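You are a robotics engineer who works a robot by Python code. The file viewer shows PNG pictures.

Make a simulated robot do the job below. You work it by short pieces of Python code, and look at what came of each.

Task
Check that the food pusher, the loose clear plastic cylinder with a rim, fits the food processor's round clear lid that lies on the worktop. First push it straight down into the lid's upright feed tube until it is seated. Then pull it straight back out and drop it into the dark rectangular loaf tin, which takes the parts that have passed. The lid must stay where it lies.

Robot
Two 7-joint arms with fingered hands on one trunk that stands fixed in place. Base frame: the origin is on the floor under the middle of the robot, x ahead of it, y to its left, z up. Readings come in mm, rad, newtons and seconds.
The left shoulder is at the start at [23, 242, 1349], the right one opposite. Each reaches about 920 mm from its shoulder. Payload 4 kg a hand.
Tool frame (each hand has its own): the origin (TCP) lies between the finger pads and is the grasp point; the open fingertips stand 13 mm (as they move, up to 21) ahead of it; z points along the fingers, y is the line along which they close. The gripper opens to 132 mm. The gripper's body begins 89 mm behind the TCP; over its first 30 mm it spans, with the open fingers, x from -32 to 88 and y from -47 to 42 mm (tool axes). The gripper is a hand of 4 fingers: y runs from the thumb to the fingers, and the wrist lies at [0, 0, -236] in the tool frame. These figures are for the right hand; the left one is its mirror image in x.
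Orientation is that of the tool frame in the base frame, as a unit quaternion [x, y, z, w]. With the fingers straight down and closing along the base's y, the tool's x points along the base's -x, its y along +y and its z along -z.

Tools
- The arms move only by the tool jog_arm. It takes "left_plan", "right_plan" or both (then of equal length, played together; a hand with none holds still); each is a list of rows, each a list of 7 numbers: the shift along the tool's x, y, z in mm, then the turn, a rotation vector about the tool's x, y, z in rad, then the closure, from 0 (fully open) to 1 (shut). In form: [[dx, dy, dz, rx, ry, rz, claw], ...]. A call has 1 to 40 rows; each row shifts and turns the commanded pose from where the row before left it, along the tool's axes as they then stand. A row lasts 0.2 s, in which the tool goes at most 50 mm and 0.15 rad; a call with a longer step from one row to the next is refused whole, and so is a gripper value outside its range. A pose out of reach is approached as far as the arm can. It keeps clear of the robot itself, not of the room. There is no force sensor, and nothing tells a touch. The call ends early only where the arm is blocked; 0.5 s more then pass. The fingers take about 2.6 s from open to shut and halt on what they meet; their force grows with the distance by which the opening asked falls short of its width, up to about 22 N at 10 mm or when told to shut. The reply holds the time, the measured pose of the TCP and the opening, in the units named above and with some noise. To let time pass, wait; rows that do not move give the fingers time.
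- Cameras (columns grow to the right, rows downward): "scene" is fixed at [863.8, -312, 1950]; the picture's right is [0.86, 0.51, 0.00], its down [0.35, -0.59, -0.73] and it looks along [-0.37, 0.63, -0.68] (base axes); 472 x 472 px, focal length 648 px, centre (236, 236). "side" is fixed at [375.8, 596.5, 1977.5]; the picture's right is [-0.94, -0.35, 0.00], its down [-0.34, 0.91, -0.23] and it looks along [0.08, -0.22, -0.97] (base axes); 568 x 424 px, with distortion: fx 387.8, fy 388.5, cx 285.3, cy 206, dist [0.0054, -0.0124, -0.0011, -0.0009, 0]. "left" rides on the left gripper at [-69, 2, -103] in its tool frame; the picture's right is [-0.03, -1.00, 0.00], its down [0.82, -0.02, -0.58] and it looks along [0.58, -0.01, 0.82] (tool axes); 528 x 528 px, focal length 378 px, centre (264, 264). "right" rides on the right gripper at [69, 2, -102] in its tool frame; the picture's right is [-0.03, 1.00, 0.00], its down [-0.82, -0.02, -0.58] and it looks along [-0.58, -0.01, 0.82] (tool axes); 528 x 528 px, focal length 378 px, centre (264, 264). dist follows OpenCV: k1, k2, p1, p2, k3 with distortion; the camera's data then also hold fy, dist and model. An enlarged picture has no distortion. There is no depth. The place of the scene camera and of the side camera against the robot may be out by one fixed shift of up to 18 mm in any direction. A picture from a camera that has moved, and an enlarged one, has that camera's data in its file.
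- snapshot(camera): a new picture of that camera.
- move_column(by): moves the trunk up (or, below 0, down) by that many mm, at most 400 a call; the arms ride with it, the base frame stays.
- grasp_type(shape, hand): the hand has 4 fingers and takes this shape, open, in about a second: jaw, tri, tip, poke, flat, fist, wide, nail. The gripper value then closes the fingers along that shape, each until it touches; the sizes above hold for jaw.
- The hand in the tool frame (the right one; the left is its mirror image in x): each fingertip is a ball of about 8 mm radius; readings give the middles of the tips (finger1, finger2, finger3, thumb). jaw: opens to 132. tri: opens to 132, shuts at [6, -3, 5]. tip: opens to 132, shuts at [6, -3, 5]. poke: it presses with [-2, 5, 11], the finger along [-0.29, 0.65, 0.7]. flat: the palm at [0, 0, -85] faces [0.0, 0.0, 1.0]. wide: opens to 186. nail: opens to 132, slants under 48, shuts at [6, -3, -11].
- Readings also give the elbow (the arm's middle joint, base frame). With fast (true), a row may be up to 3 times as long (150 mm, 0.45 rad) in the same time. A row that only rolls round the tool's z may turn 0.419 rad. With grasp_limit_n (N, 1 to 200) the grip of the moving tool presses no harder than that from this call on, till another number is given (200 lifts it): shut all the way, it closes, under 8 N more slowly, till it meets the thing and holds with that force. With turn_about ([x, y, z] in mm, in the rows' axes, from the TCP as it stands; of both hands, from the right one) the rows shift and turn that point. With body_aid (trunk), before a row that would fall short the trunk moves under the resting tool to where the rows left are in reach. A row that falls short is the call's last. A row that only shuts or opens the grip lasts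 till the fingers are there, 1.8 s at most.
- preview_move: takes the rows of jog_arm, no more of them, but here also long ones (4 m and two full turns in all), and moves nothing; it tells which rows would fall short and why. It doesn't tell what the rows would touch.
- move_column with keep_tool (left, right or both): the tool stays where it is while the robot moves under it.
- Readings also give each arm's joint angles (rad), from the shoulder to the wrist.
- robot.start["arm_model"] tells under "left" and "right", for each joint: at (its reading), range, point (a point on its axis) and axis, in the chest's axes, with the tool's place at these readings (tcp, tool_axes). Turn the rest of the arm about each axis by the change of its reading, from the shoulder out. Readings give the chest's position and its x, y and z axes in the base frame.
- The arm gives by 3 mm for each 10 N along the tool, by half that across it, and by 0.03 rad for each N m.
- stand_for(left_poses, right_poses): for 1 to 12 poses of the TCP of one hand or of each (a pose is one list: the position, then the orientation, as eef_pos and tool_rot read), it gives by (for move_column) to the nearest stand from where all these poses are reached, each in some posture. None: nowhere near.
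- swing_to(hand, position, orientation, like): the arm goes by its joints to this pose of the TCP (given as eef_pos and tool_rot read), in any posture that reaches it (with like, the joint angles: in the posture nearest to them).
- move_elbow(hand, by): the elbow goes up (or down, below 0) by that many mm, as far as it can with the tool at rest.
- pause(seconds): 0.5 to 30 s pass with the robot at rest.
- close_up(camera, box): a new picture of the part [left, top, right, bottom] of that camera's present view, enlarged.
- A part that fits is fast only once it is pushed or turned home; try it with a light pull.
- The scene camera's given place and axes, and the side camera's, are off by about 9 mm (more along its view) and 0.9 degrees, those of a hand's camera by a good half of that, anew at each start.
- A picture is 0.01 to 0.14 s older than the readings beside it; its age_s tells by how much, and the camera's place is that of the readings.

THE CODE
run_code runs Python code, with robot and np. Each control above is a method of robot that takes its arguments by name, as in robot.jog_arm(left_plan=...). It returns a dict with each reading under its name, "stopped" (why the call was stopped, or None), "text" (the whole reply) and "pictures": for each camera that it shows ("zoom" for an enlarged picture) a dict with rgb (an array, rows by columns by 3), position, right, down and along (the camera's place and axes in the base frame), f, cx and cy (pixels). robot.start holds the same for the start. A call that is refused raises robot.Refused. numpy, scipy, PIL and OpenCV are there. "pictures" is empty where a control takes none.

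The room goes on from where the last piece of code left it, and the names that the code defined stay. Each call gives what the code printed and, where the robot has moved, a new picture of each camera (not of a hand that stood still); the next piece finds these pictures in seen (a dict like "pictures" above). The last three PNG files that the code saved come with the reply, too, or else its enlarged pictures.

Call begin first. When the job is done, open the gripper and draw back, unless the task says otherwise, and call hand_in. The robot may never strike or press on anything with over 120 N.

Request:
begin()

```text
The code runs in /workdir/runs/start0.
clock: 0.0
left_eef_pos: [322.6, 501.4, 1241.0]
left_tool_rot: [0.0, 1.0, 0.0, 0.001]
left_width: 131.7
left_shape: jaw
left_fingertips: [[-17.6, 74.2, 5.1], [18.4, 73.7, 5.5], [18.9, -74.1, 4.9], [-18.5, -74.5, 5.7]]
left_joint angles: [0.555, 1.803, -0.305, 2.014, -1.283, 1.707, -1.204]
left_elbow: [8.3, 590.8, 1426.7]
right_eef_pos: [467.6, 64.2, 1288.7]
right_tool_rot: [0.0, 1.0, 0.0, 0.0]
right_width: 131.9
right_shape: jaw
right_fingertips: [[18.0, 73.8, 5.5], [-19.0, 74.2, 5.3], [-18.6, -74.7, 5.3], [18.1, -73.9, 4.6]]
right_joint angles: [1.649, 0.014, -1.136, 1.365, 1.55, -2.011, -0.208]
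right_elbow: [374.8, -219.2, 1385.7]
trunk travel left (down, up): [-575.0, 180.0]
chest position: [3.7, 0.5, 1348.4]
chest axes: [[0.9999, 0.0, -0.0107], [0.0, 1.0, -0.0001], [0.0107, 0.0001, 0.9999]]
at 0 s; pictures: scene, right, left, side
```

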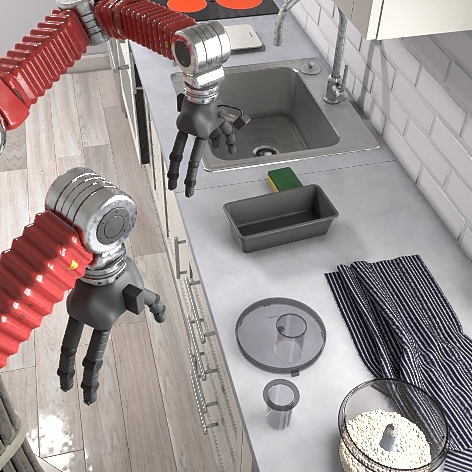

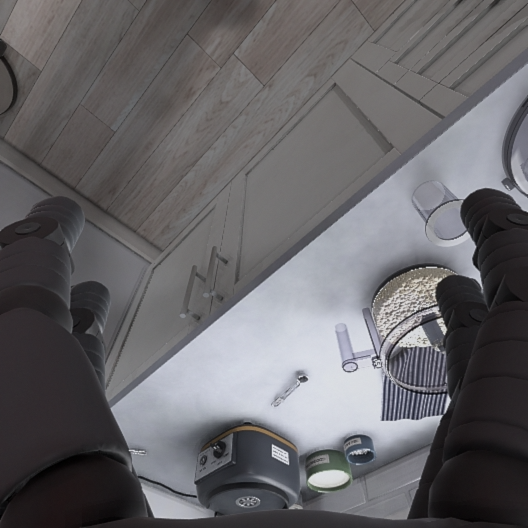

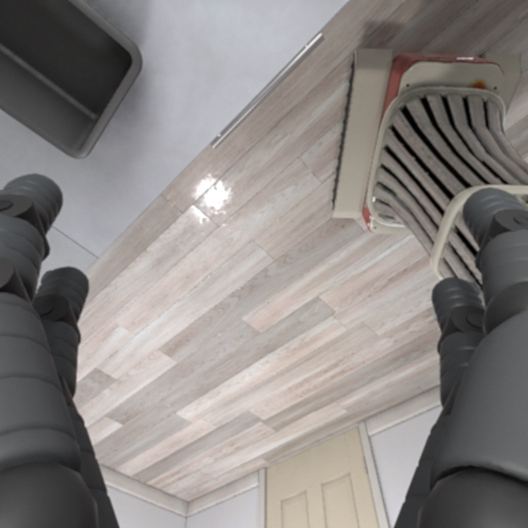

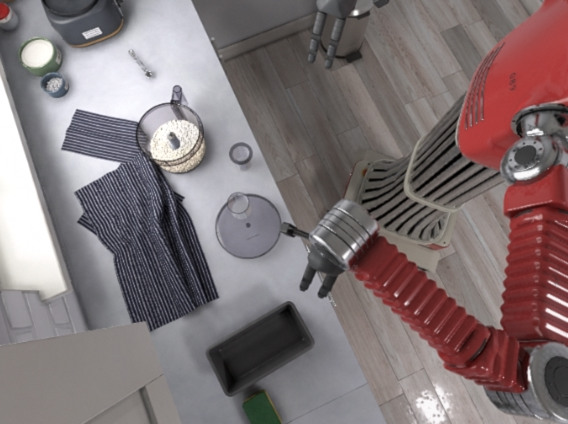

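```python
import json
print(robot.start.keys())
for k,v in robot.start['pictures'].items():
    print(k,{a:b for a,b in v.items() if a!='rgb'})
print(robot.start['arm_model'])
from PIL import Image
a=robot.close_up(camera='scene',box=[220,280,360,440])
z1=a['pictures']['zoom']
print({a:b for a,b in z1.items() if a!='rgb'}, z1['rgb'].shape)
b=robot.close_up(camera='side',box=[190,125,330,270])
z2=b['pictures']['zoom']
print({a:b for a,b in z2.items() if a!='rgb'}, z2['rgb'].shape)
Image.fromarray(z1['rgb']).save('z1.png');Image.fromarray(z2['rgb']).save('z2.png')
```

```text
dict_keys(['stopped', 'text', 'clock', 'left_eef_pos', 'left_tool_rot', 'left_width', 'left_shape', 'left_fingertips', 'left_joint angles', 'left_elbow', 'right_eef_pos', 'right_tool_rot', 'right_width', 'right_shape', 'right_fingertips', 'right_joint angles', 'right_elbow', 'trunk travel left (down, up)', 'chest position', 'chest axes', 'pictures', 'arm_model'])
scene {'position': array([ 863.8, -312. , 1950. ]), 'right': array([0.8612, 0.5083, 0.    ]), 'down': array([ 0.3481, -0.5898, -0.7287]), 'along': array([-0.3703,  0.6275, -0.6849]), 'f': 648.4, 'cx': 236.0, 'cy': 236.0, 'age_s': 0.053}
right {'position': array([ 399.7,   64.9, 1390.9]), 'right': array([2.610e-02, 9.997e-01, 6.000e-04]), 'down': array([ 0.8159, -0.0217,  0.5777]), 'along': array([ 0.5776, -0.0146, -0.8162]), 'f': 378.1, 'cx': 264.0, 'cy': 264.0, 'age_s': 0.038}
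left {'position': array([ 393.2,  501.9, 1343.8]), 'right': array([ 0.0257, -0.9997,  0.001 ]), 'down': array([-0.8153, -0.0203,  0.5788]), 'along': array([-0.5786, -0.0157, -0.8155]), 'f': 378.1, 'cx': 264.0, 'cy': 264.0, 'age_s': 0.018}
side {'position': array([ 375.8,  596.5, 1977.5]), 'right': array([-0.9366, -0.3505,  0.    ]), 'down': array([-0.3407,  0.9105, -0.2342]), 'along': array([ 0.0821, -0.2193, -0.9722]), 'f': 387.8, 'cx': 285.3, 'cy': 206.0, 'fy': 388.5, 'dist': array([ 0.0054, -0.0124, -0.0011, -0.0009,  0.    ]), 'model': 'radial', 'age_s': 0.073}
{'left': {'at': [0.55414, 1.80205, -0.30543, 2.01394, -1.28264, 1.70693, -1.20428], 'range': [[-1.15192, 2.96706], [-0.40143, 2.56563], [-2.56563, 2.56563], [0.03491, 2.51327], [-2.86234, 2.86234], [-2.00713, 2.00713], [-3.00197, 3.00197]], 'point': [[19.1, 170.3, 1.5], [19.1, 242.3, 1.5], [6.3, 345.5, 22.2], [6.1, 588.6, 78.3], [112.0, 579.5, 102.3], [316.9, 500.7, 134.6], [317.5, 500.7, 79.6]], 'axis': [[0.0, -1.0, -0.0001], [0.85, 0.0, 0.5268], [0.1208, -0.9734, -0.1949], [0.2335, 0.2187, -0.9474], [-0.9234, 0.3551, -0.1456], [0.3584, 0.9336, 0.004], [-0.0107, -0.0001, 0.9999]], 'slides': [False, False, False, False, False, False, False], 'tcp': [319.5, 500.8, -101.7], 'tool_axes': [[-0.9999, 0.0, -0.0107], [0.0, 1.0, 0.0001], [0.0107, 0.0001, -0.9999]]}, 'right': {'at': [1.64934, 0.01361, -1.13638, 1.36555, 1.54898, -2.01062, -0.20839], 'range': [[-1.15192, 2.96706], [-0.40143, 2.56563], [-2.56563, 2.56563], [0.03491, 2.51327], [-2.86234, 2.86234], [-2.00713, 2.00713], [-3.00197, 3.00197]], 'point': [[19.1, -170.5, 1.5], [19.1, -242.5, 1.5], [124.8, -243.9, 9.9], [370.9, -219.4, 42.4], [420.2, -133.0, 86.9], [460.7, 63.5, 181.9], [461.4, 63.5, 126.9]], 'axis': [[0.0, -1.0, -0.0001], [0.0791, 0.0001, -0.9969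], [0.9968, -0.0137, 0.0791], [-0.0775, -0.4209, 0.9038], [0.1826, 0.8852, 0.4279], [0.9782, -0.2073, 0.0114], [0.0117, 0.0, -0.9999]], 'slides': [False, False, False, False, False, False, False], 'tcp': [463.5, 63.5, -54.5], 'tool_axes': [[-0.9999, 0.0004, -0.0117], [0.0004, 1.0, 0.0], [0.0117, 0.0, -0.9999]]}}
{'position': array([ 863.8, -312. , 1950. ]), 'right': array([0.8612, 0.5083, 0.    ]), 'down': array([ 0.3481, -0.5898, -0.7287]), 'along': array([-0.3703,  0.6275, -0.6849]), 'f': 1912.8, 'cx': 76.7, 'cy': -129.8, 'age_s': 0.053} (472, 472, 3)
{'position': array([ 375.8,  596.5, 1977.5]), 'right': array([-0.9366, -0.3505,  0.    ]), 'down': array([-0.3407,  0.9105, -0.2342]), 'along': array([ 0.0821, -0.2193, -0.9722]), 'f': 1129.0, 'cx': 357.4, 'cy': 235.1, 'age_s': 0.073} (421, 568, 3)
at 0 s; pictures: z1.png, z2.png
```

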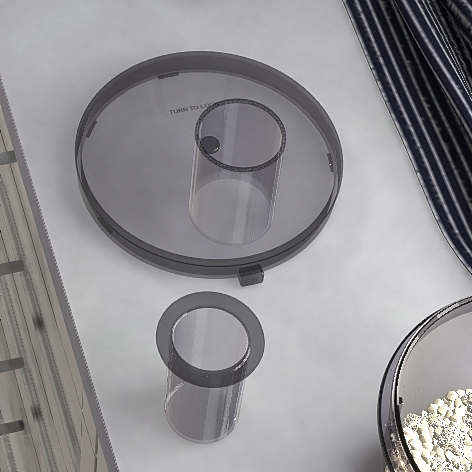

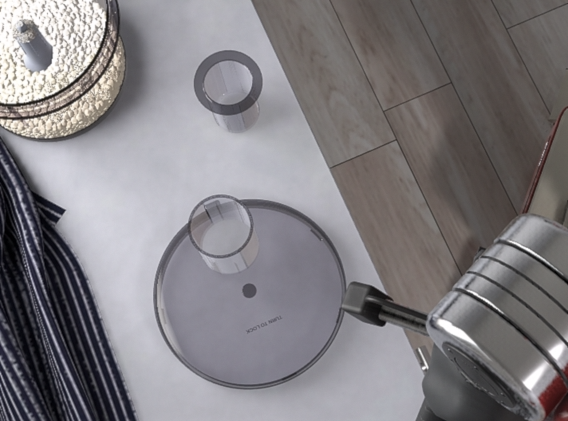

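```python
from scipy.spatial.transform import Rotation as Rot
import cv2
def ray(c,u,v):
    x=(u-c['cx'])/c['f']; y=(v-c['cy'])/c.get('fy',c['f'])
    if c.get('dist') is not None:
        K=np.array([[c['f'],0,c['cx']],[0,c['fy'],c['cy']],[0,0,1]])
        x,y=cv2.undistortPoints(np.array([[[u,v]]],float),K,np.array(c['dist'])).ravel()
    d=c['right']*x+c['down']*y+c['along']
    return np.array(c['position'],float),d/np.linalg.norm(d)
def tri(*obs):
    A=np.zeros((3,3));b=np.zeros(3);rs=[ray(*o) for o in obs]
    for p,d in rs:
        M=np.eye(3)-np.outer(d,d);A+=M;b+=M@p
    X=np.linalg.solve(A,b)
    return X.round(1),[round(float(np.linalg.norm(np.cross(X-p,d))),1) for p,d in rs]
def onz(c,u,v,z):
    p,d=ray(c,u,v);return p+d*(z-p[2])/d[2]
def proj(c,X):
    X=np.asarray(X,float)-c['position']
    z=X@c['along']
    return np.stack([c['cx']+c['f']*(X@c['right'])/z,c['cy']+c.get('fy',c['f'])*(X@c['down'])/z],-1)
print('pusher top',tri((z1,210,339),(z2,228.5,82.5)))
print('pusher bot',tri((z1,203,410),(z2,236,110)))
print('tube top',tri((z1,240.5,135),(z2,221,226)))
print('tube bot',tri((z1,232,209),(z2,230,246)))
print('lid dot',tri((z1,210,144),(z2,249,290)))
S=robot.start['pictures']
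print('tin',tri((S['scene'],223,205),(S['side'],291,301)),tri((S['scene'],318,184),(S['side'],206,351)),tri((S['scene'],339,214),(S['side'],229,396)),tri((S['scene'],241,238),(S['side'],314,343)))
print('tin',tri((S['scene'],223,205),(S['side'],314,343)),tri((S['scene'],318,184),(S['side'],229,396)),tri((S['scene'],339,214),(S['side'],206,351)),tri((S['scene'],241,238),(S['side'],291,301)))
a=robot.close_up(camera='scene',box=[255,365,315,435]);z3=a['pictures']['zoom']
a=robot.close_up(camera='scene',box=[255,303,325,373]);z4=a['pictures']['zoom']
a=robot.close_up(camera='side',box=[205,135,275,225]);z5=a['pictures']['zoom']
for n,z in (('z3',z3),('z4',z4),('z5',z5)):
    Image.fromarray(z['rgb']).resize((z['rgb'].shape[1]*2,z['rgb'].shape[0]*2),Image.LANCZOS).save(n+'.png')
    print({a:b for a,b in z.items() if a in('f','cx','cy')})
```

```text
pusher top (array([618., 273., 982.]), [7.5, 7.5])
pusher bot (array([618.4, 272.5, 905.3]), [8.2, 8.2])
tube top (array([569.1, 406.8, 997.2]), [7.6, 7.6])
tube bot (array([568.7, 406.9, 919.5]), [8.4, 8.4])
lid dot (array([534. , 441.6, 928.3]), [8.7, 8.7])
tin (array([ 338.4,  580.3, 1065.8]), [28.2, 28.2]) (array([ 477.5,  746.5, 1070. ]), [27.1, 27.1]) (array([442.6, 891.2, 850.8]), [15.4, 15.4]) (array([274.2, 683.5, 857.4]), [14.1, 14.1])
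tin (array([264.4, 664.1, 971.4]), [10.1, 10.1]) (array([416.8, 849.8, 969.4]), [7.4, 7.4]) (array([506.9, 774.6, 970.6]), [8.9, 8.9]) (array([353.7, 590.7, 969.2]), [8.4, 8.4])
{'f': 4372.1, 'cx': -94.4, 'cy': -869.8}
{'f': 4372.1, 'cx': -128.1, 'cy': -451.8}
{'f': 1819.7, 'cx': 496.3, 'cy': 332.1}
at 0 s; pictures: z3.png, z4.png, z5.png
```

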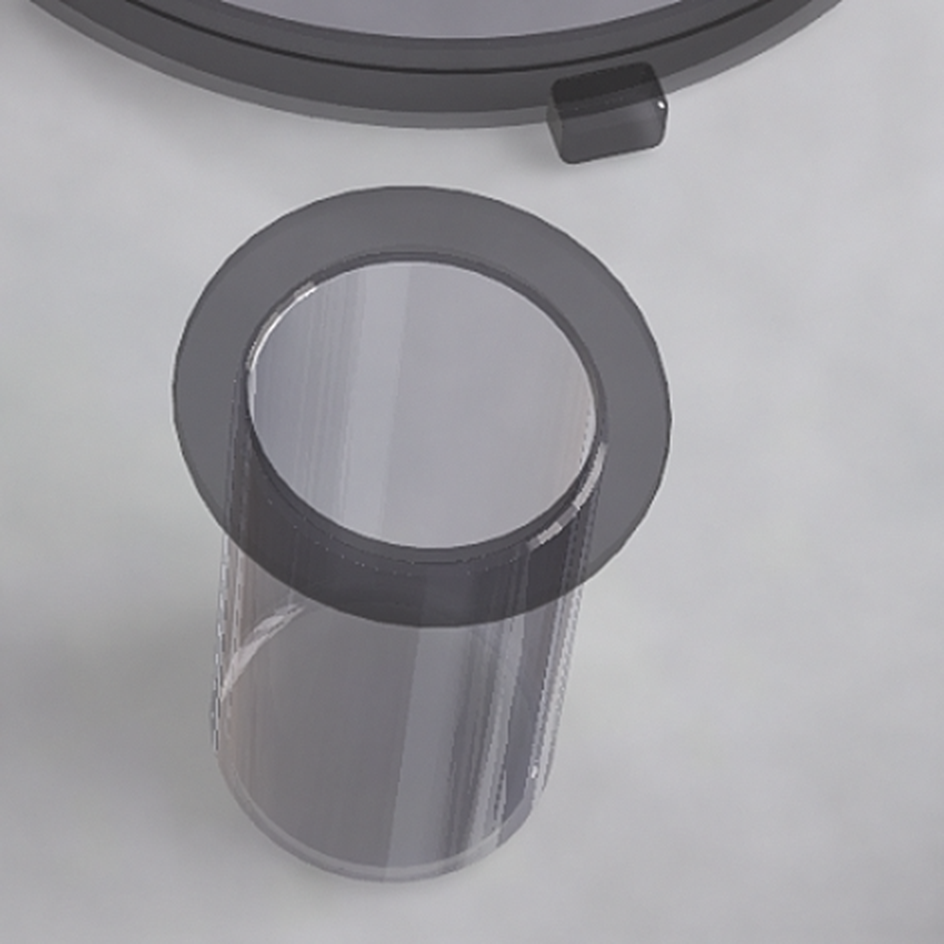

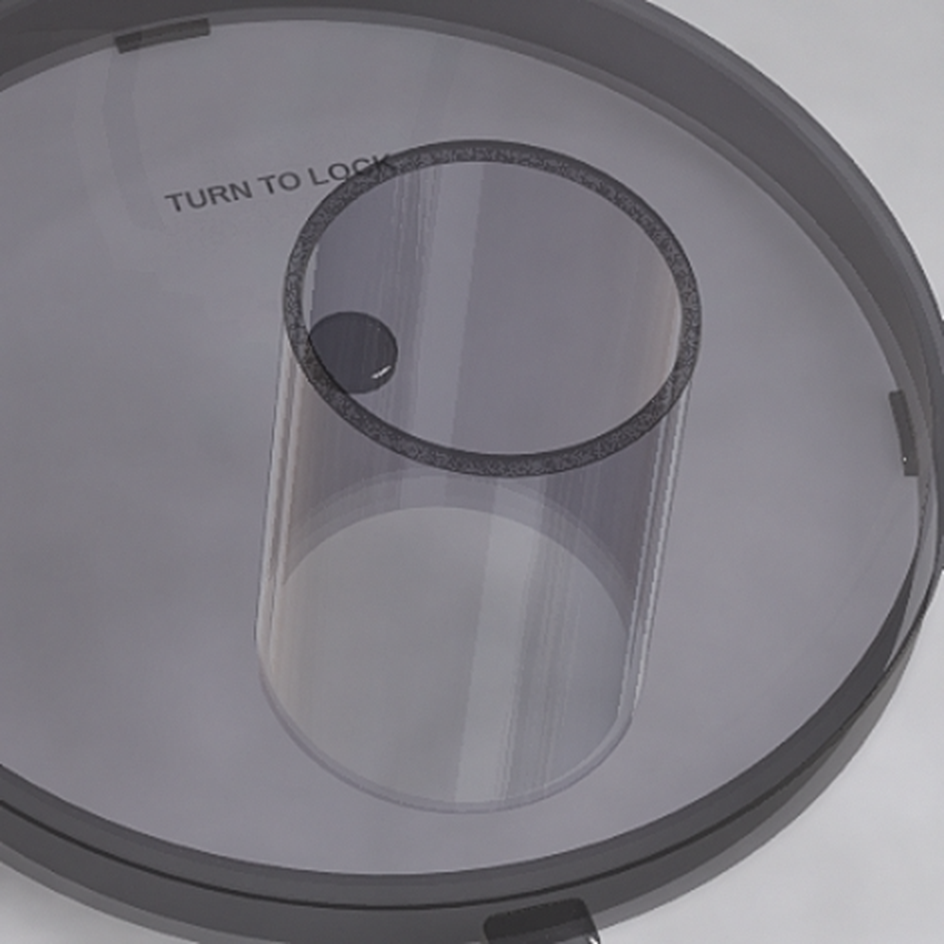

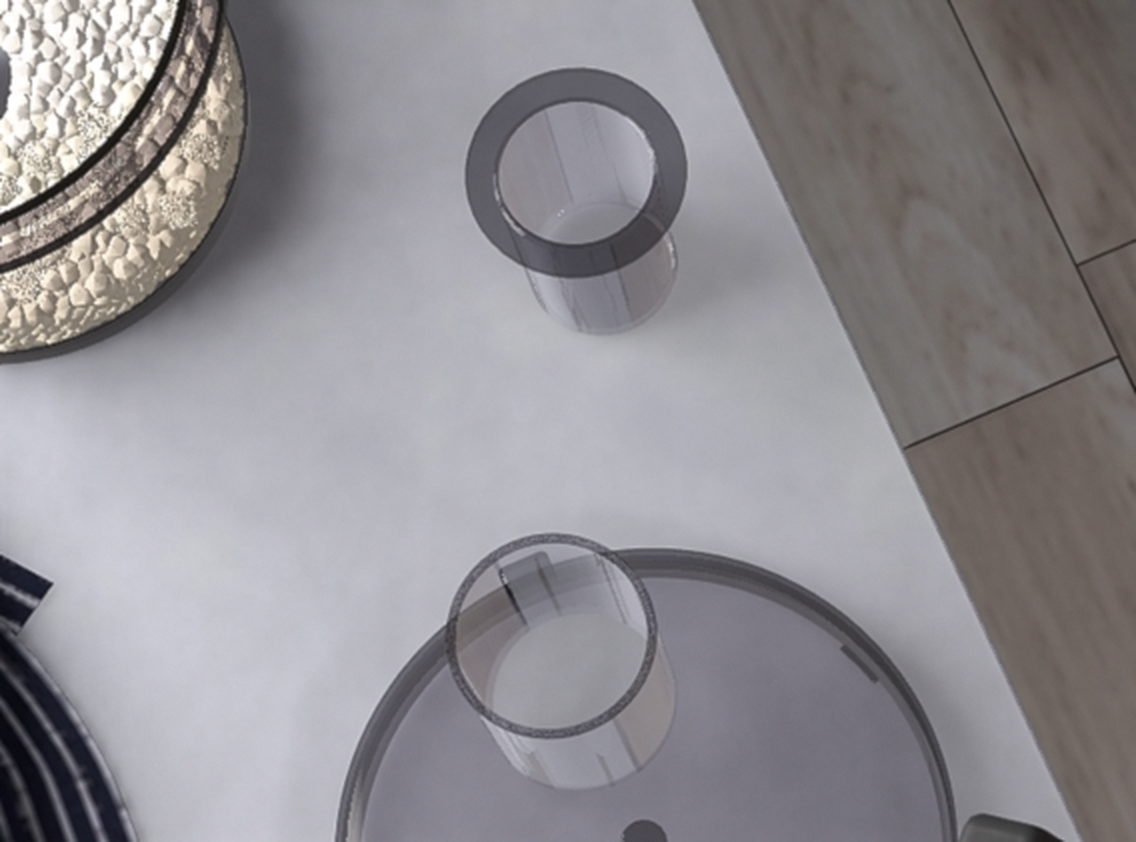

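```python
for uv in [(205,25),(300,235),(385,424)]:
    print('edge',onz(S['side'],*uv,905).round())
for uv in [(140,80),(200,290),(255,470)]:
    print('edge sc',onz(S['scene'],*uv,905).round())
for uv in [(385,140),(470,275)]:
    print('wall sc',onz(S['scene'],*uv,905).round())
print(tri((S['scene'],366,40),(S['side'],163,375)))
print(tri((S['scene'],366,40),(S['side'],147,322)))
for n in ('scene','side'):
    Image.fromarray(S[n]['rgb']).resize((S[n]['rgb'].shape[1]*2,S[n]['rgb'].shape[0]*2),Image.LANCZOS).save(n+'.png')
q=[0,1,0,0]
print(robot.stand_for(left_poses=[[618,273,982]+q,[569,407,997]+q,[569,407,1110]+q,[385,720,1020]+q,[385,720,1110]+q])['text'])
```

```text
edge [ 915. -112.  905.]
edge [399. 418. 905.]
edge [ 35. 793. 905.]
edge sc [-329. 1111.  905.]
edge sc [318. 459. 905.]
edge sc [622. 162. 905.]
wall sc [ 458. 1194.  905.]
wall sc [808. 800. 905.]
(array([ 503.2,  753.2, 1402. ]), [5.2, 5.2])
(array([ 534.2,  686.1, 1441. ]), [3.5, 3.5])
by: -100.0
at 0 s; pictures: scene, side, scene.png, side.png
```

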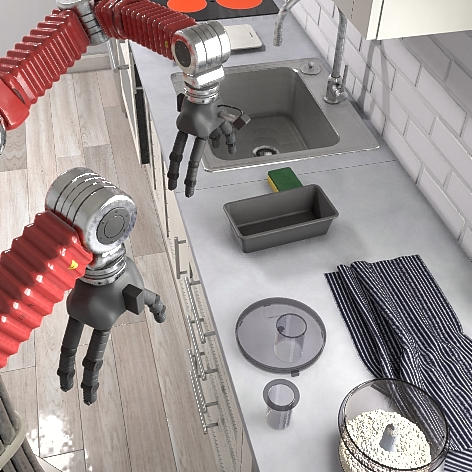

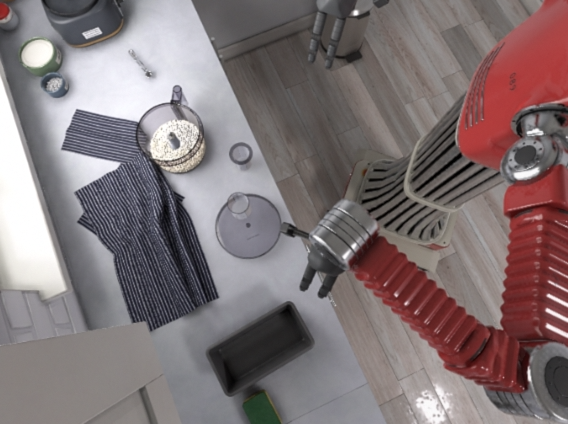

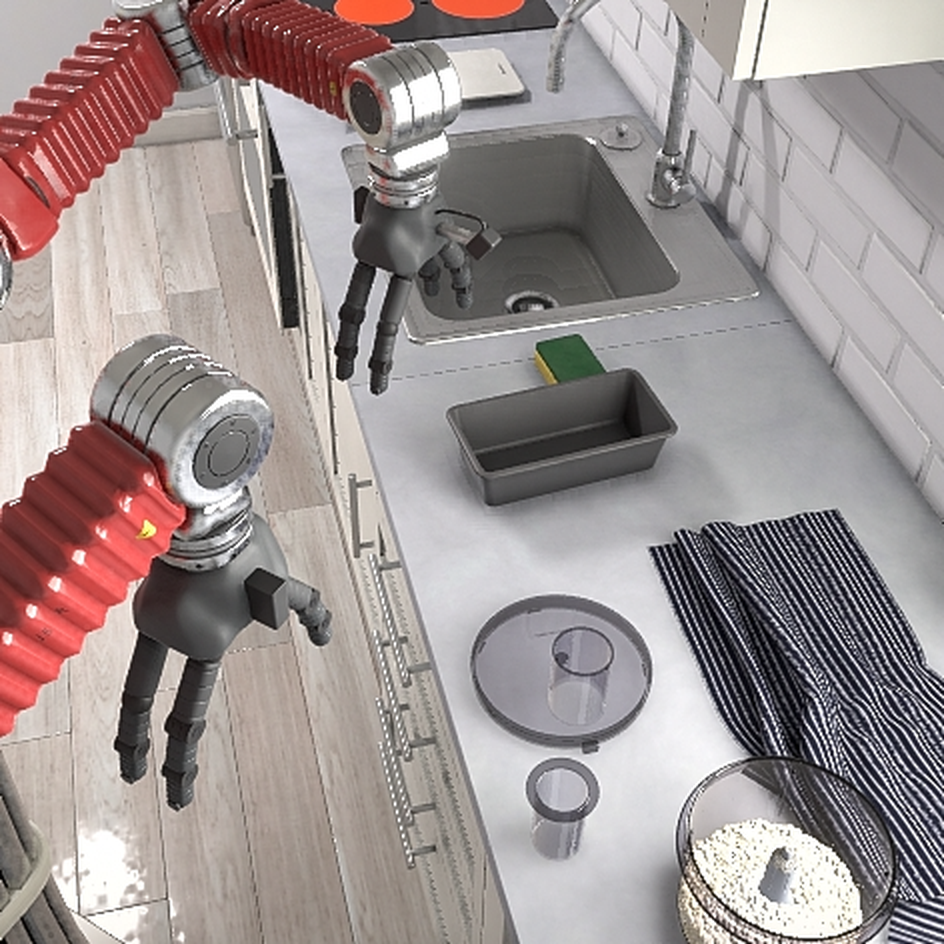

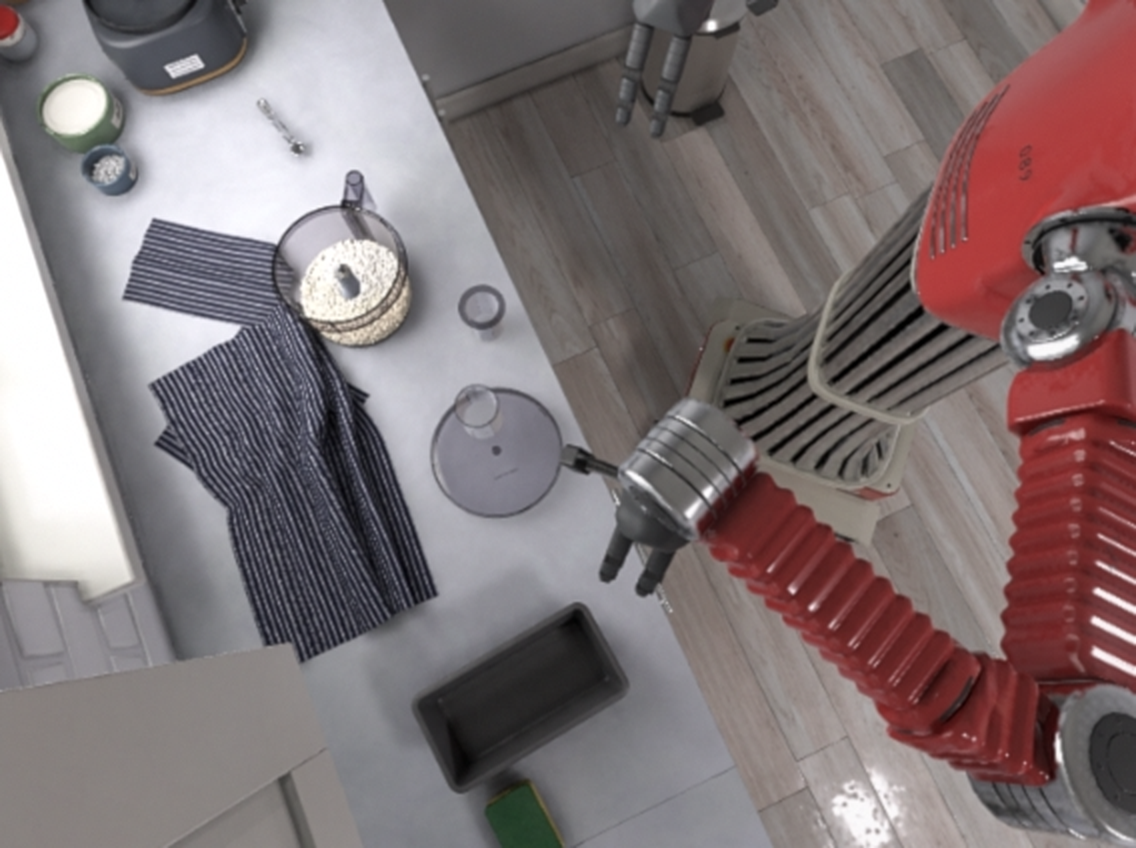

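```python
st={'r':robot.start}
def pose(h,r=None):
    r=r or st['r']
    return np.array(r[h+'_eef_pos'],float),Rot.from_quat(r[h+'_tool_rot'])
def down(yaw):  # yaw 0: tool x along -x ; degrees about base z
    return Rot.from_euler('z',yaw,degrees=True)*Rot.from_quat([0,1,0,0])
claw={'left':0.0,'right':0.0}
def rows_to(p0,R0,p1,R1,c,step=25,rstep=0.1):
    rv=(R0.inv()*R1).as_rotvec()
    n=int(max(1,np.ceil(np.linalg.norm(p1-p0)/step),np.ceil(np.linalg.norm(rv)/rstep)))
    rows=[];R=R0
    for i in range(n):
        d=R.inv().apply((p1-p0)/n)
        rows.append([*map(float,d),*map(float,rv/n),float(c)])
        R=R*Rot.from_rotvec(rv/n)
    return rows
def show(r,h):
    p,R=pose(h,r)
    e=(R*Rot.from_quat([0,1,0,0]).inv()).as_euler('zyx',degrees=True)
    print(h,'t',r['clock'],'pos',p,'yaw/pitch/roll',e.round(2),'w',r[h+'_width'],'stopped',r['stopped'],'q',r[h+'_joint angles'])
def jog(h,rows,**kw):
    r=robot.jog_arm(**{h+'_plan':rows},**kw);st['r']=r;return r
def goto(h,p1,R1=None,step=25,rstep=0.1,c=None,quiet=False,**kw):
    p0,R0=pose(h)
    if R1 is None:R1=R0
    if c is not None: claw[h]=c
    rows=rows_to(p0,R0,np.array(p1,float),R1,claw[h],step,rstep)
    for i in range(0,len(rows),40):
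        r=jog(h,rows[i:i+40],**kw)
        if r['stopped']:break
    if not quiet: show(r,h)
    return r
def save(c,n,k=2):
    im=Image.fromarray(c['rgb']);im.resize((im.width*k,im.height*k),Image.LANCZOS).save(n+'.png')
def zoom(cam,box):
    return robot.close_up(camera=cam,box=[float(b) for b in box])['pictures']['zoom']
def snap(cam):
    r=robot.snapshot(camera=cam);return r['pictures'][cam]
r=robot.move_column(by=-100);st['r']=r;print(r['text'])
p0,R0=pose('left')
print(robot.preview_move(left_plan=rows_to(p0,R0,np.array([610,360,1120.]),down(0),0))['text'])
```

```text
clock: 1.8
left_eef_pos: [321.7, 501.0, 1141.1]
left_tool_rot: [0.0, 1.0, 0.0, 0.001]
left_width: 131.7
left_shape: jaw
left_fingertips: [[-17.6, 74.2, 5.1], [18.4, 73.7, 5.5], [18.9, -74.1, 4.9], [-18.5, -74.5, 5.7]]
left_joint angles: [0.6, 1.85, -0.351, 2.032, -1.257, 1.667, -1.218]
left_elbow: [7.8, 583.0, 1339.4]
right_eef_pos: [466.3, 64.2, 1188.4]
right_tool_rot: [0.0, 1.0, 0.0, 0.0]
right_width: 131.9
right_shape: jaw
right_fingertips: [[18.0, 73.8, 5.5], [-19.0, 74.2, 5.3], [-18.6, -74.7, 5.3], [18.1, -73.9, 4.6]]
right_joint angles: [1.676, 0.017, -1.136, 1.393, 1.562, -2.012, -0.183]
right_elbow: [382.0, -222.9, 1286.5]
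trunk travel left (down, up): [-475.0, 280.0]
chest position: [9.3, -1.2, 1248.6]
chest axes: [[0.9993, 0.0, -0.0367], [0.0, 1.0, 0.0001], [0.0367, -0.0001, 0.9993]]
every row is in reach
left fingertips at the last pose, as now bent (base frame): [[628.0, 434.0, 1116.0], [592.0, 434.0, 1116.0], [592.0, 286.0, 1116.0], [628.0, 286.0, 1116.0]]
at 2 s; pictures: scene, right, left, side
```

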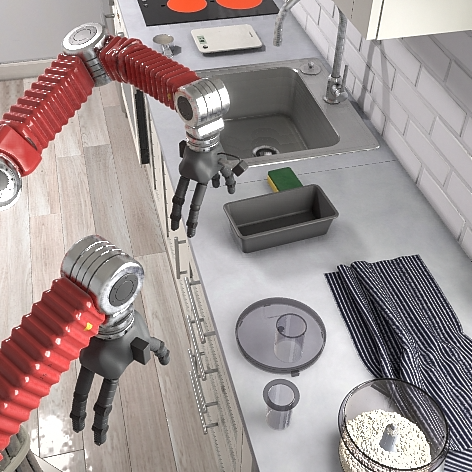

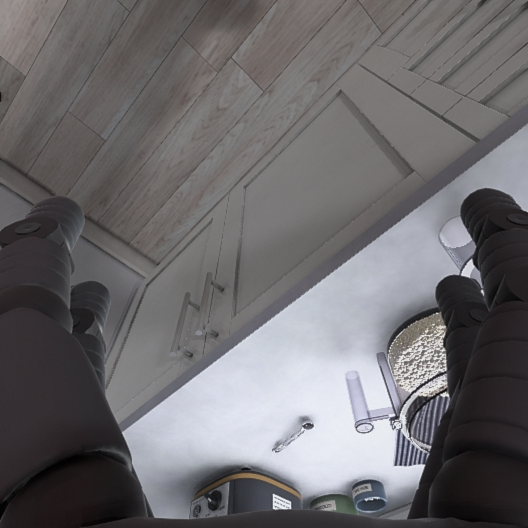

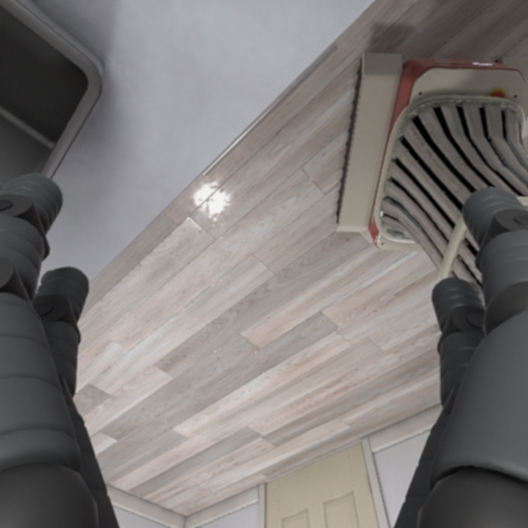

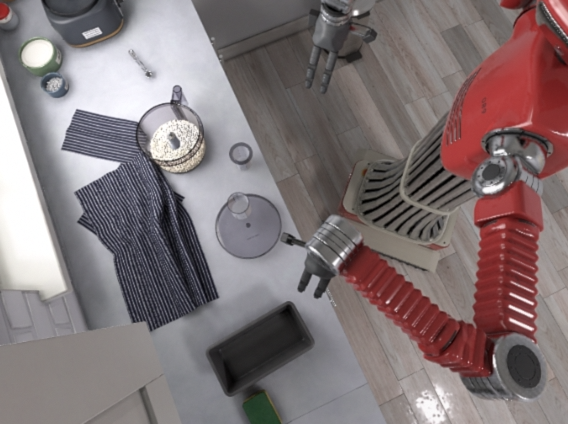

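```python
goto('right',[430,-40,1188])
r=goto('left',[610,360,1120],down(0))
views=[]
c=snap('left');views.append(c);save(c,'l')
print({a:b for a,b in c.items() if a!='rgb'})
```

```text
right t 4.1 pos [ 428.8  -41.2 1186.8] yaw/pitch/roll [ 0.  0. -0.] w 131.9 stopped None q [1.859, 0.389, -1.365, 1.763, 1.864, -1.815, -0.138]
left t 8.0 pos [ 609.4  357.8 1120.7] yaw/pitch/roll [ 0.  0. -0.] w 131.7 stopped None q [-0.895, 2.562, 0.649, 1.176, -0.869, 1.354, -1.306]
{'position': array([ 678.9,  359.2, 1225.3]), 'right': array([ 0.0252, -0.9997,  0.0019]), 'down': array([-0.8159, -0.0195,  0.5779]), 'along': array([-0.5777, -0.016 , -0.8161]), 'f': 378.1, 'cx': 264.0, 'cy': 264.0, 'age_s': 0.05}
at 8 s; pictures: scene, right, left, side, l.png
```

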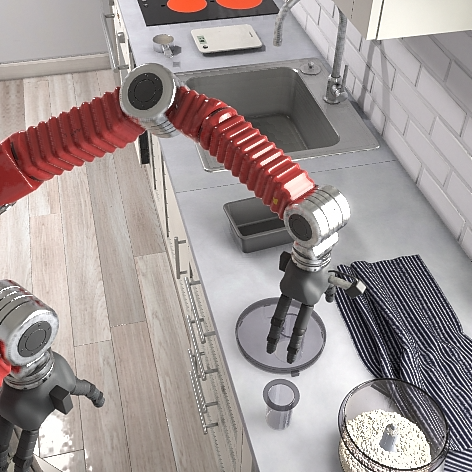

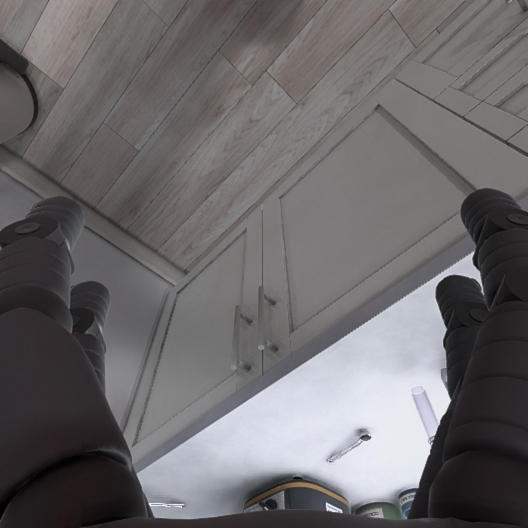

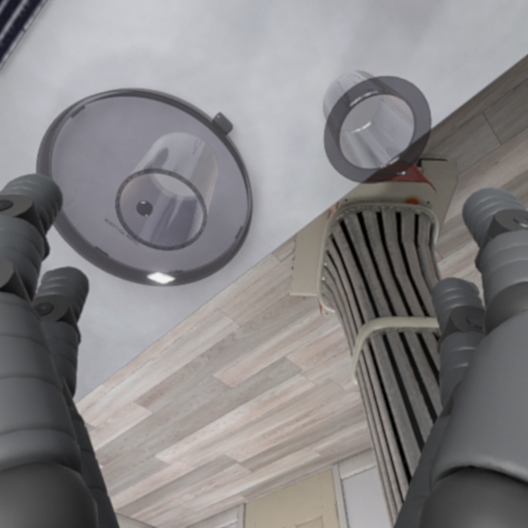

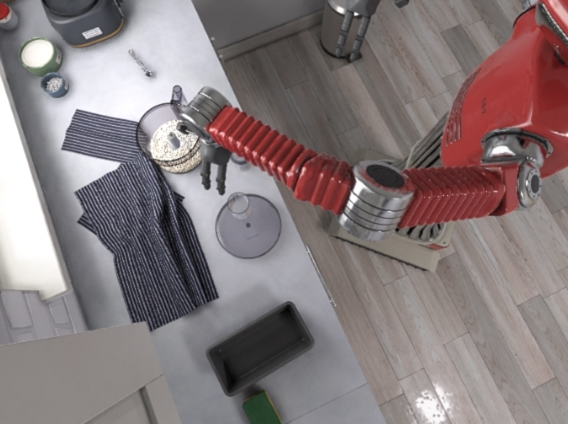

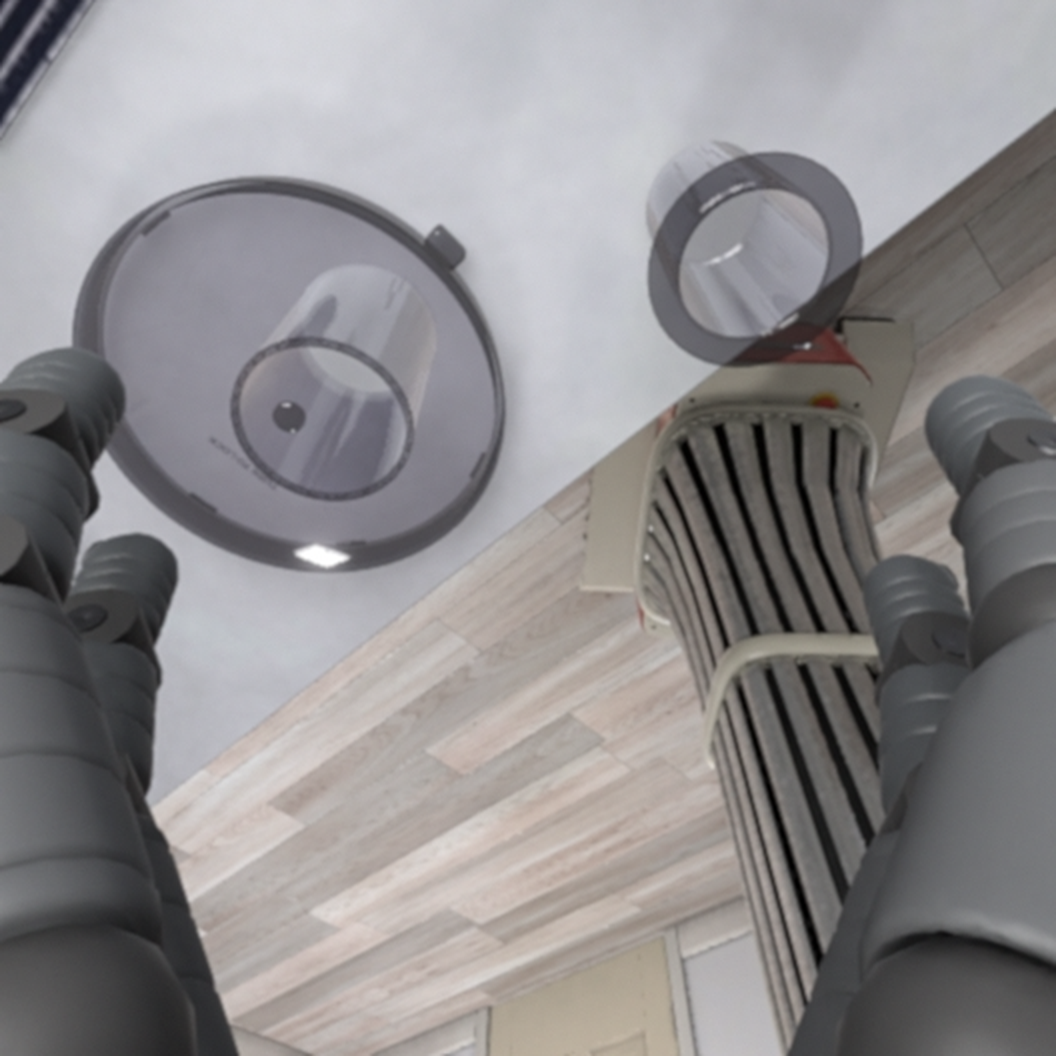

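```python
def avgpose(h,n=6):
    ps=[];qs=[]
    for i in range(n):
        r=robot.pause(seconds=0.5);ps.append(r[h+'_eef_pos']);qs.append(r[h+'_tool_rot'])
    st['r']=dict(r);st['r'][h+'_eef_pos']=np.mean(ps,0).round(2);st['r'][h+'_tool_rot']=Rot.from_quat(qs).mean().as_quat()
    return np.mean(ps,0),Rot.from_quat(qs).mean(),np.std(ps,0)
V=[]
def view(h='left'):
    p,R,s=avgpose(h)
    c=snap(h)
    V.append(dict(p=p,R=R,c=c,h=h));print('view',len(V)-1,p.round(1),s.round(2),(R*Rot.from_quat([0,1,0,0]).inv()).as_euler('zyx',degrees=True).round(2), 'cam in tool',R.inv().apply(c['position']-p).round(1))
    return c
view()
r=robot.move_elbow(hand='left',by=-80);st['r']=r;show(r,'left');print(r['left_elbow'])
r=goto('left',[590,320,1110],down(-66))
c=view();save(c,'l')
claw['left']=0.52
r=jog('left',[[0,0,0,0,0,0,0.52]]*3);print(r['text'])
uv=proj(S['scene'],pose('left')[0]+[0,0,40]);print(uv)
z=zoom('scene',[uv[0]-55,uv[1]-55,uv[0]+55,uv[1]+55]);save(z,'hand')
```

```text
view 0 [ 609.6  358.  1120.6] [0.04 0.04 0.  ] [ 0.  0. -0.] cam in tool [ -69.5    1.4 -104.6]
left t 12.7 pos [ 609.5  358.1 1120.3] yaw/pitch/roll [ 0.  0. -0.] w 131.7 stopped None q [-1.169, 2.405, 1.23, 1.178, -1.29, 1.595, -1.171]
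[298.4, 459.3, 1342.7]
left t 15.5 pos [ 591.4  319.6 1110.6] yaw/pitch/roll [-66.01   0.19   0.12] w 131.7 stopped None q [-1.052, 2.436, 1.042, 1.323, -1.171, 1.48, -2.222]
view 1 [ 591.5  319.5 1110.7] [0.   0.04 0.  ] [-6.592e+01  2.500e-01  3.000e-02] cam in tool [ -70.1    0.9 -103.1]
clock: 20.7
left_eef_pos: [591.5, 319.5, 1110.7]
left_tool_rot: [0.544, 0.839, 0.0, -0.002]
left_width: 63.3
left_shape: jaw
left_fingertips: [[-17.8, 38.8, 4.2], [18.2, 38.7, 6.2], [18.4, -39.1, 5.1], [-17.0, -40.0, 5.2]]
left_joint angles: [-1.052, 2.436, 1.042, 1.323, -1.171, 1.48, -2.22]
left_elbow: [294.2, 448.8, 1367.0]
right_eef_pos: [429.0, -40.9, 1186.5]
right_tool_rot: [0.0, 1.0, 0.0, 0.0]
right_width: 131.9
right_shape: jaw
right_fingertips: [[18.0, 73.8, 5.5], [-19.0, 74.2, 5.3], [-18.6, -74.7, 5.3], [18.1, -73.9, 4.6]]
right_joint angles: [1.855, 0.389, -1.367, 1.765, 1.862, -1.812, -0.136]
right_elbow: [358.0, -350.6, 1338.5]
left joints allow a turn about the tool's z of: [0.698, -5.236]
trunk travel left (down, up): [-475.0, 280.0]
chest position: [11.0, -0.1, 1248.5]
chest axes: [[0.9993, 0.0, -0.0374], [0.0, 1.0, 0.0], [0.0374, 0.0, 0.9993]]
[289.68678663 307.5128538 ]
at 21 s; pictures: scene, left, side, l.png, hand.png
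```

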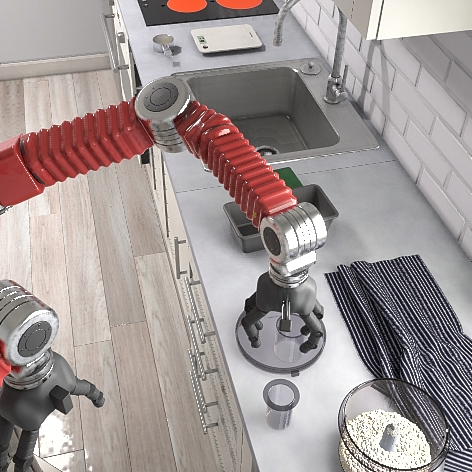

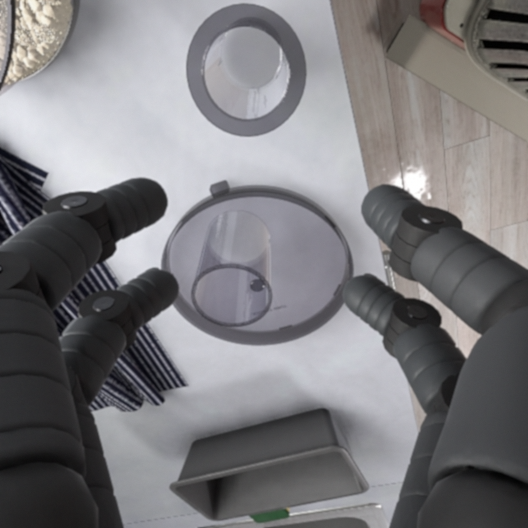

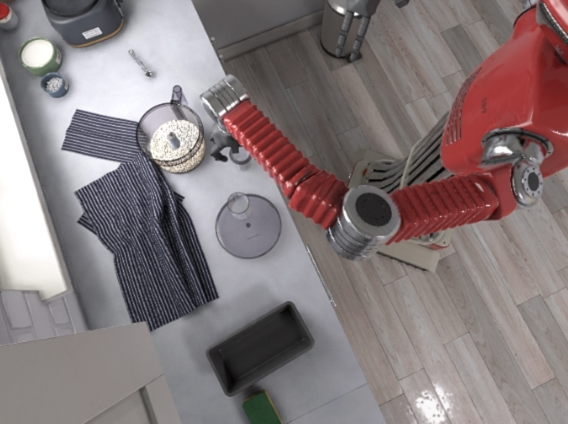

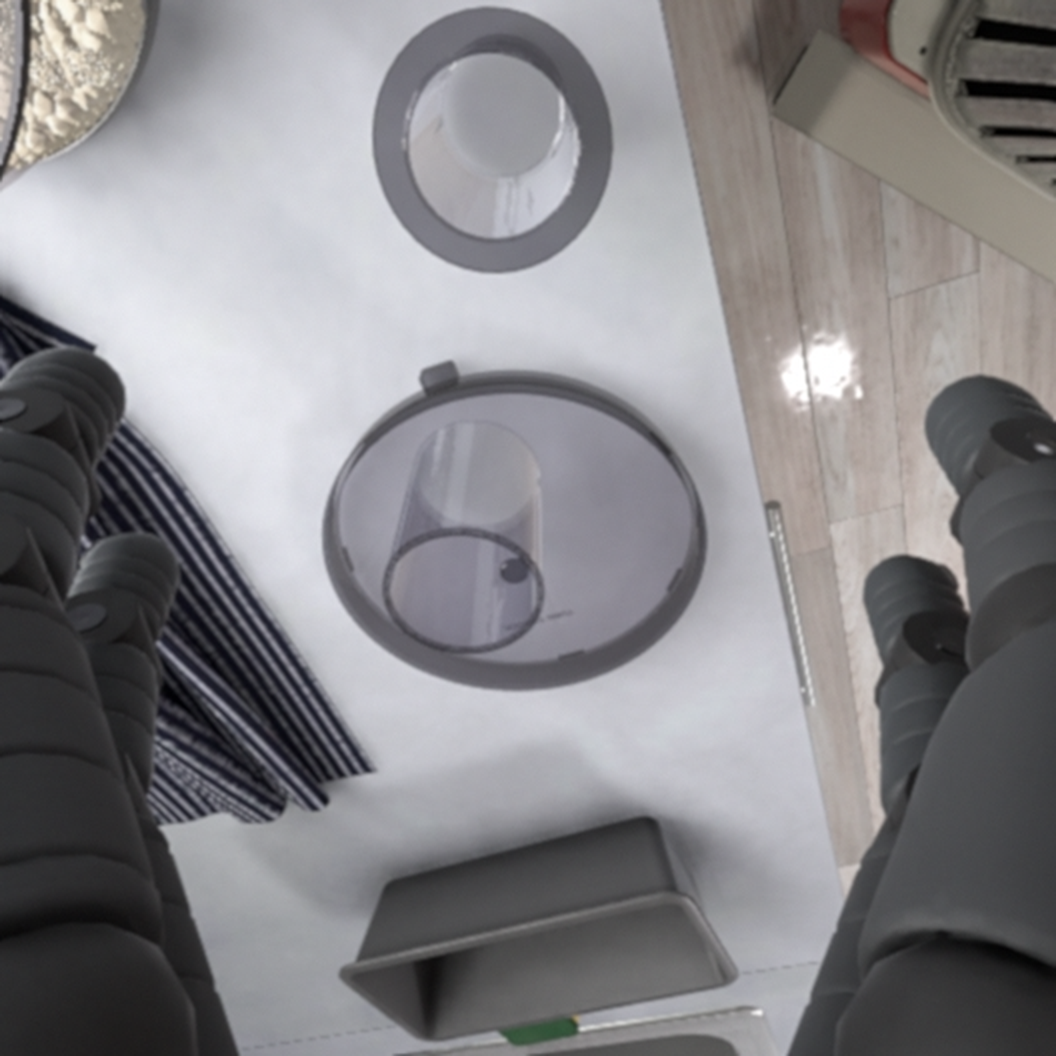

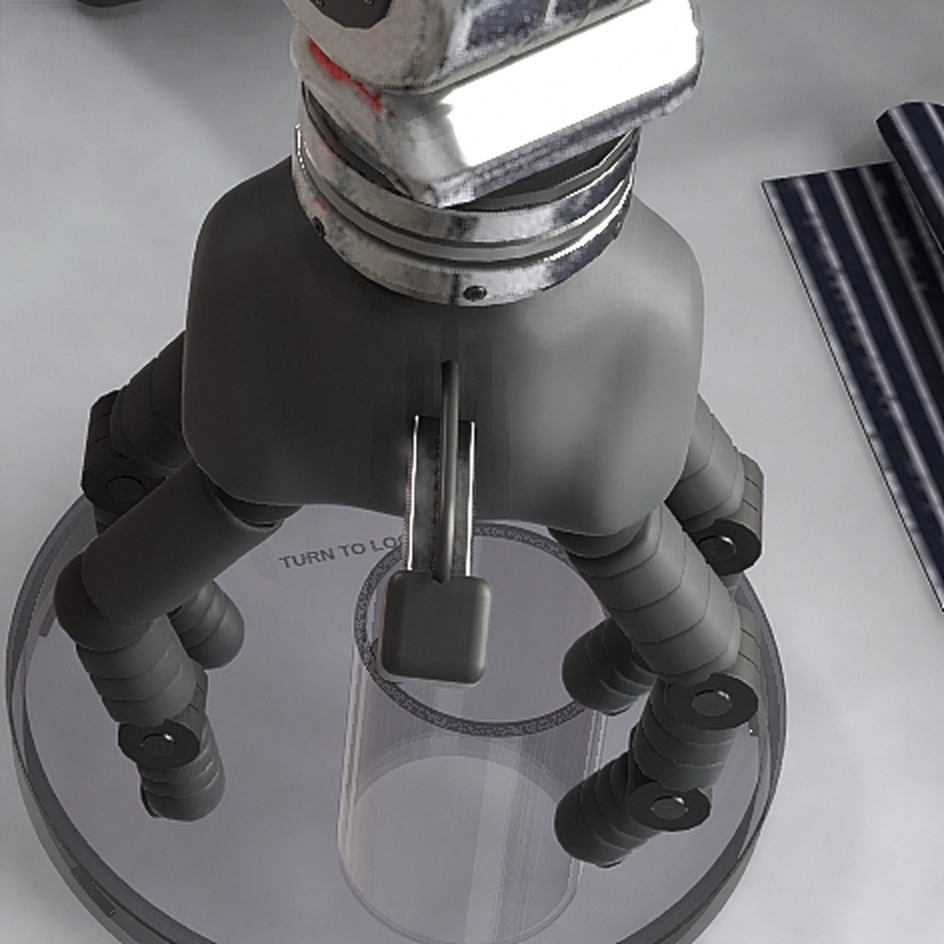

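```python
for i in range(3):
    r=robot.snapshot(camera='left');c=r['pictures']['left'];print(c['position'],c['along'],r.get('left_eef_pos'))
V.append(dict(V[1]));V[-1]['c']=c
claw['left']=0
jog('left',[[0,0,0,0,0,0,0]])
goto('left',[560,370,1110],down(70))
c=view();save(c,'l1')
goto('left',[570,380,1110],down(120))
c=view();save(c,'l2')
goto('left',[570,340,1110],down(190))
c=view();save(c,'l3')
```

```text
[ 621.4  255.8 1213.6] [-0.2538  0.5225 -0.814 ] None
[ 621.4  255.8 1213.6] [-0.2538  0.5225 -0.814 ] None
[ 621.4  255.8 1213.6] [-0.2538  0.5225 -0.814 ] None
left t 27.5 pos [ 558.8  371.6 1111.4] yaw/pitch/roll [69.89 -0.48 -0.08] w 131.8 stopped None q [-0.834, 2.37, 0.724, 1.447, -1.044, 1.346, 0.054]
view 3 [ 558.7  371.5 1111.4] [0.   0.04 0.  ] [ 6.964e+01 -3.200e-01 -6.000e-02] cam in tool [ -68.5    1.  -100. ]
left t 32.7 pos [ 570.   380.3 1109. ] yaw/pitch/roll [1.2025e+02 2.6000e-01 1.0000e-02] w 131.8 stopped None q [-0.815, 2.449, 0.604, 1.367, -0.93, 1.302, 0.843]
view 4 [ 569.4  379.6 1108.8] [0.19 0.32 0.06] [1.2015e+02 2.6000e-01 2.0000e-02] cam in tool [ -68.     0.5 -102.9]
left t 38.8 pos [ 569.7  339.7 1110.1] yaw/pitch/roll [-1.699e+02  1.100e-01 -1.000e-02] w 131.8 stopped None q [-0.829, 2.478, 0.667, 1.412, -0.949, 1.3, 2.157]
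view 5 [ 569.7  339.8 1109.9] [0.   0.04 0.  ] [-1.7002e+02  1.1000e-01 -1.0000e-02] cam in tool [ -67.4    2.1 -102.7]
at 42 s; pictures: scene, left, side, l1.png, l2.png, l3.png
```

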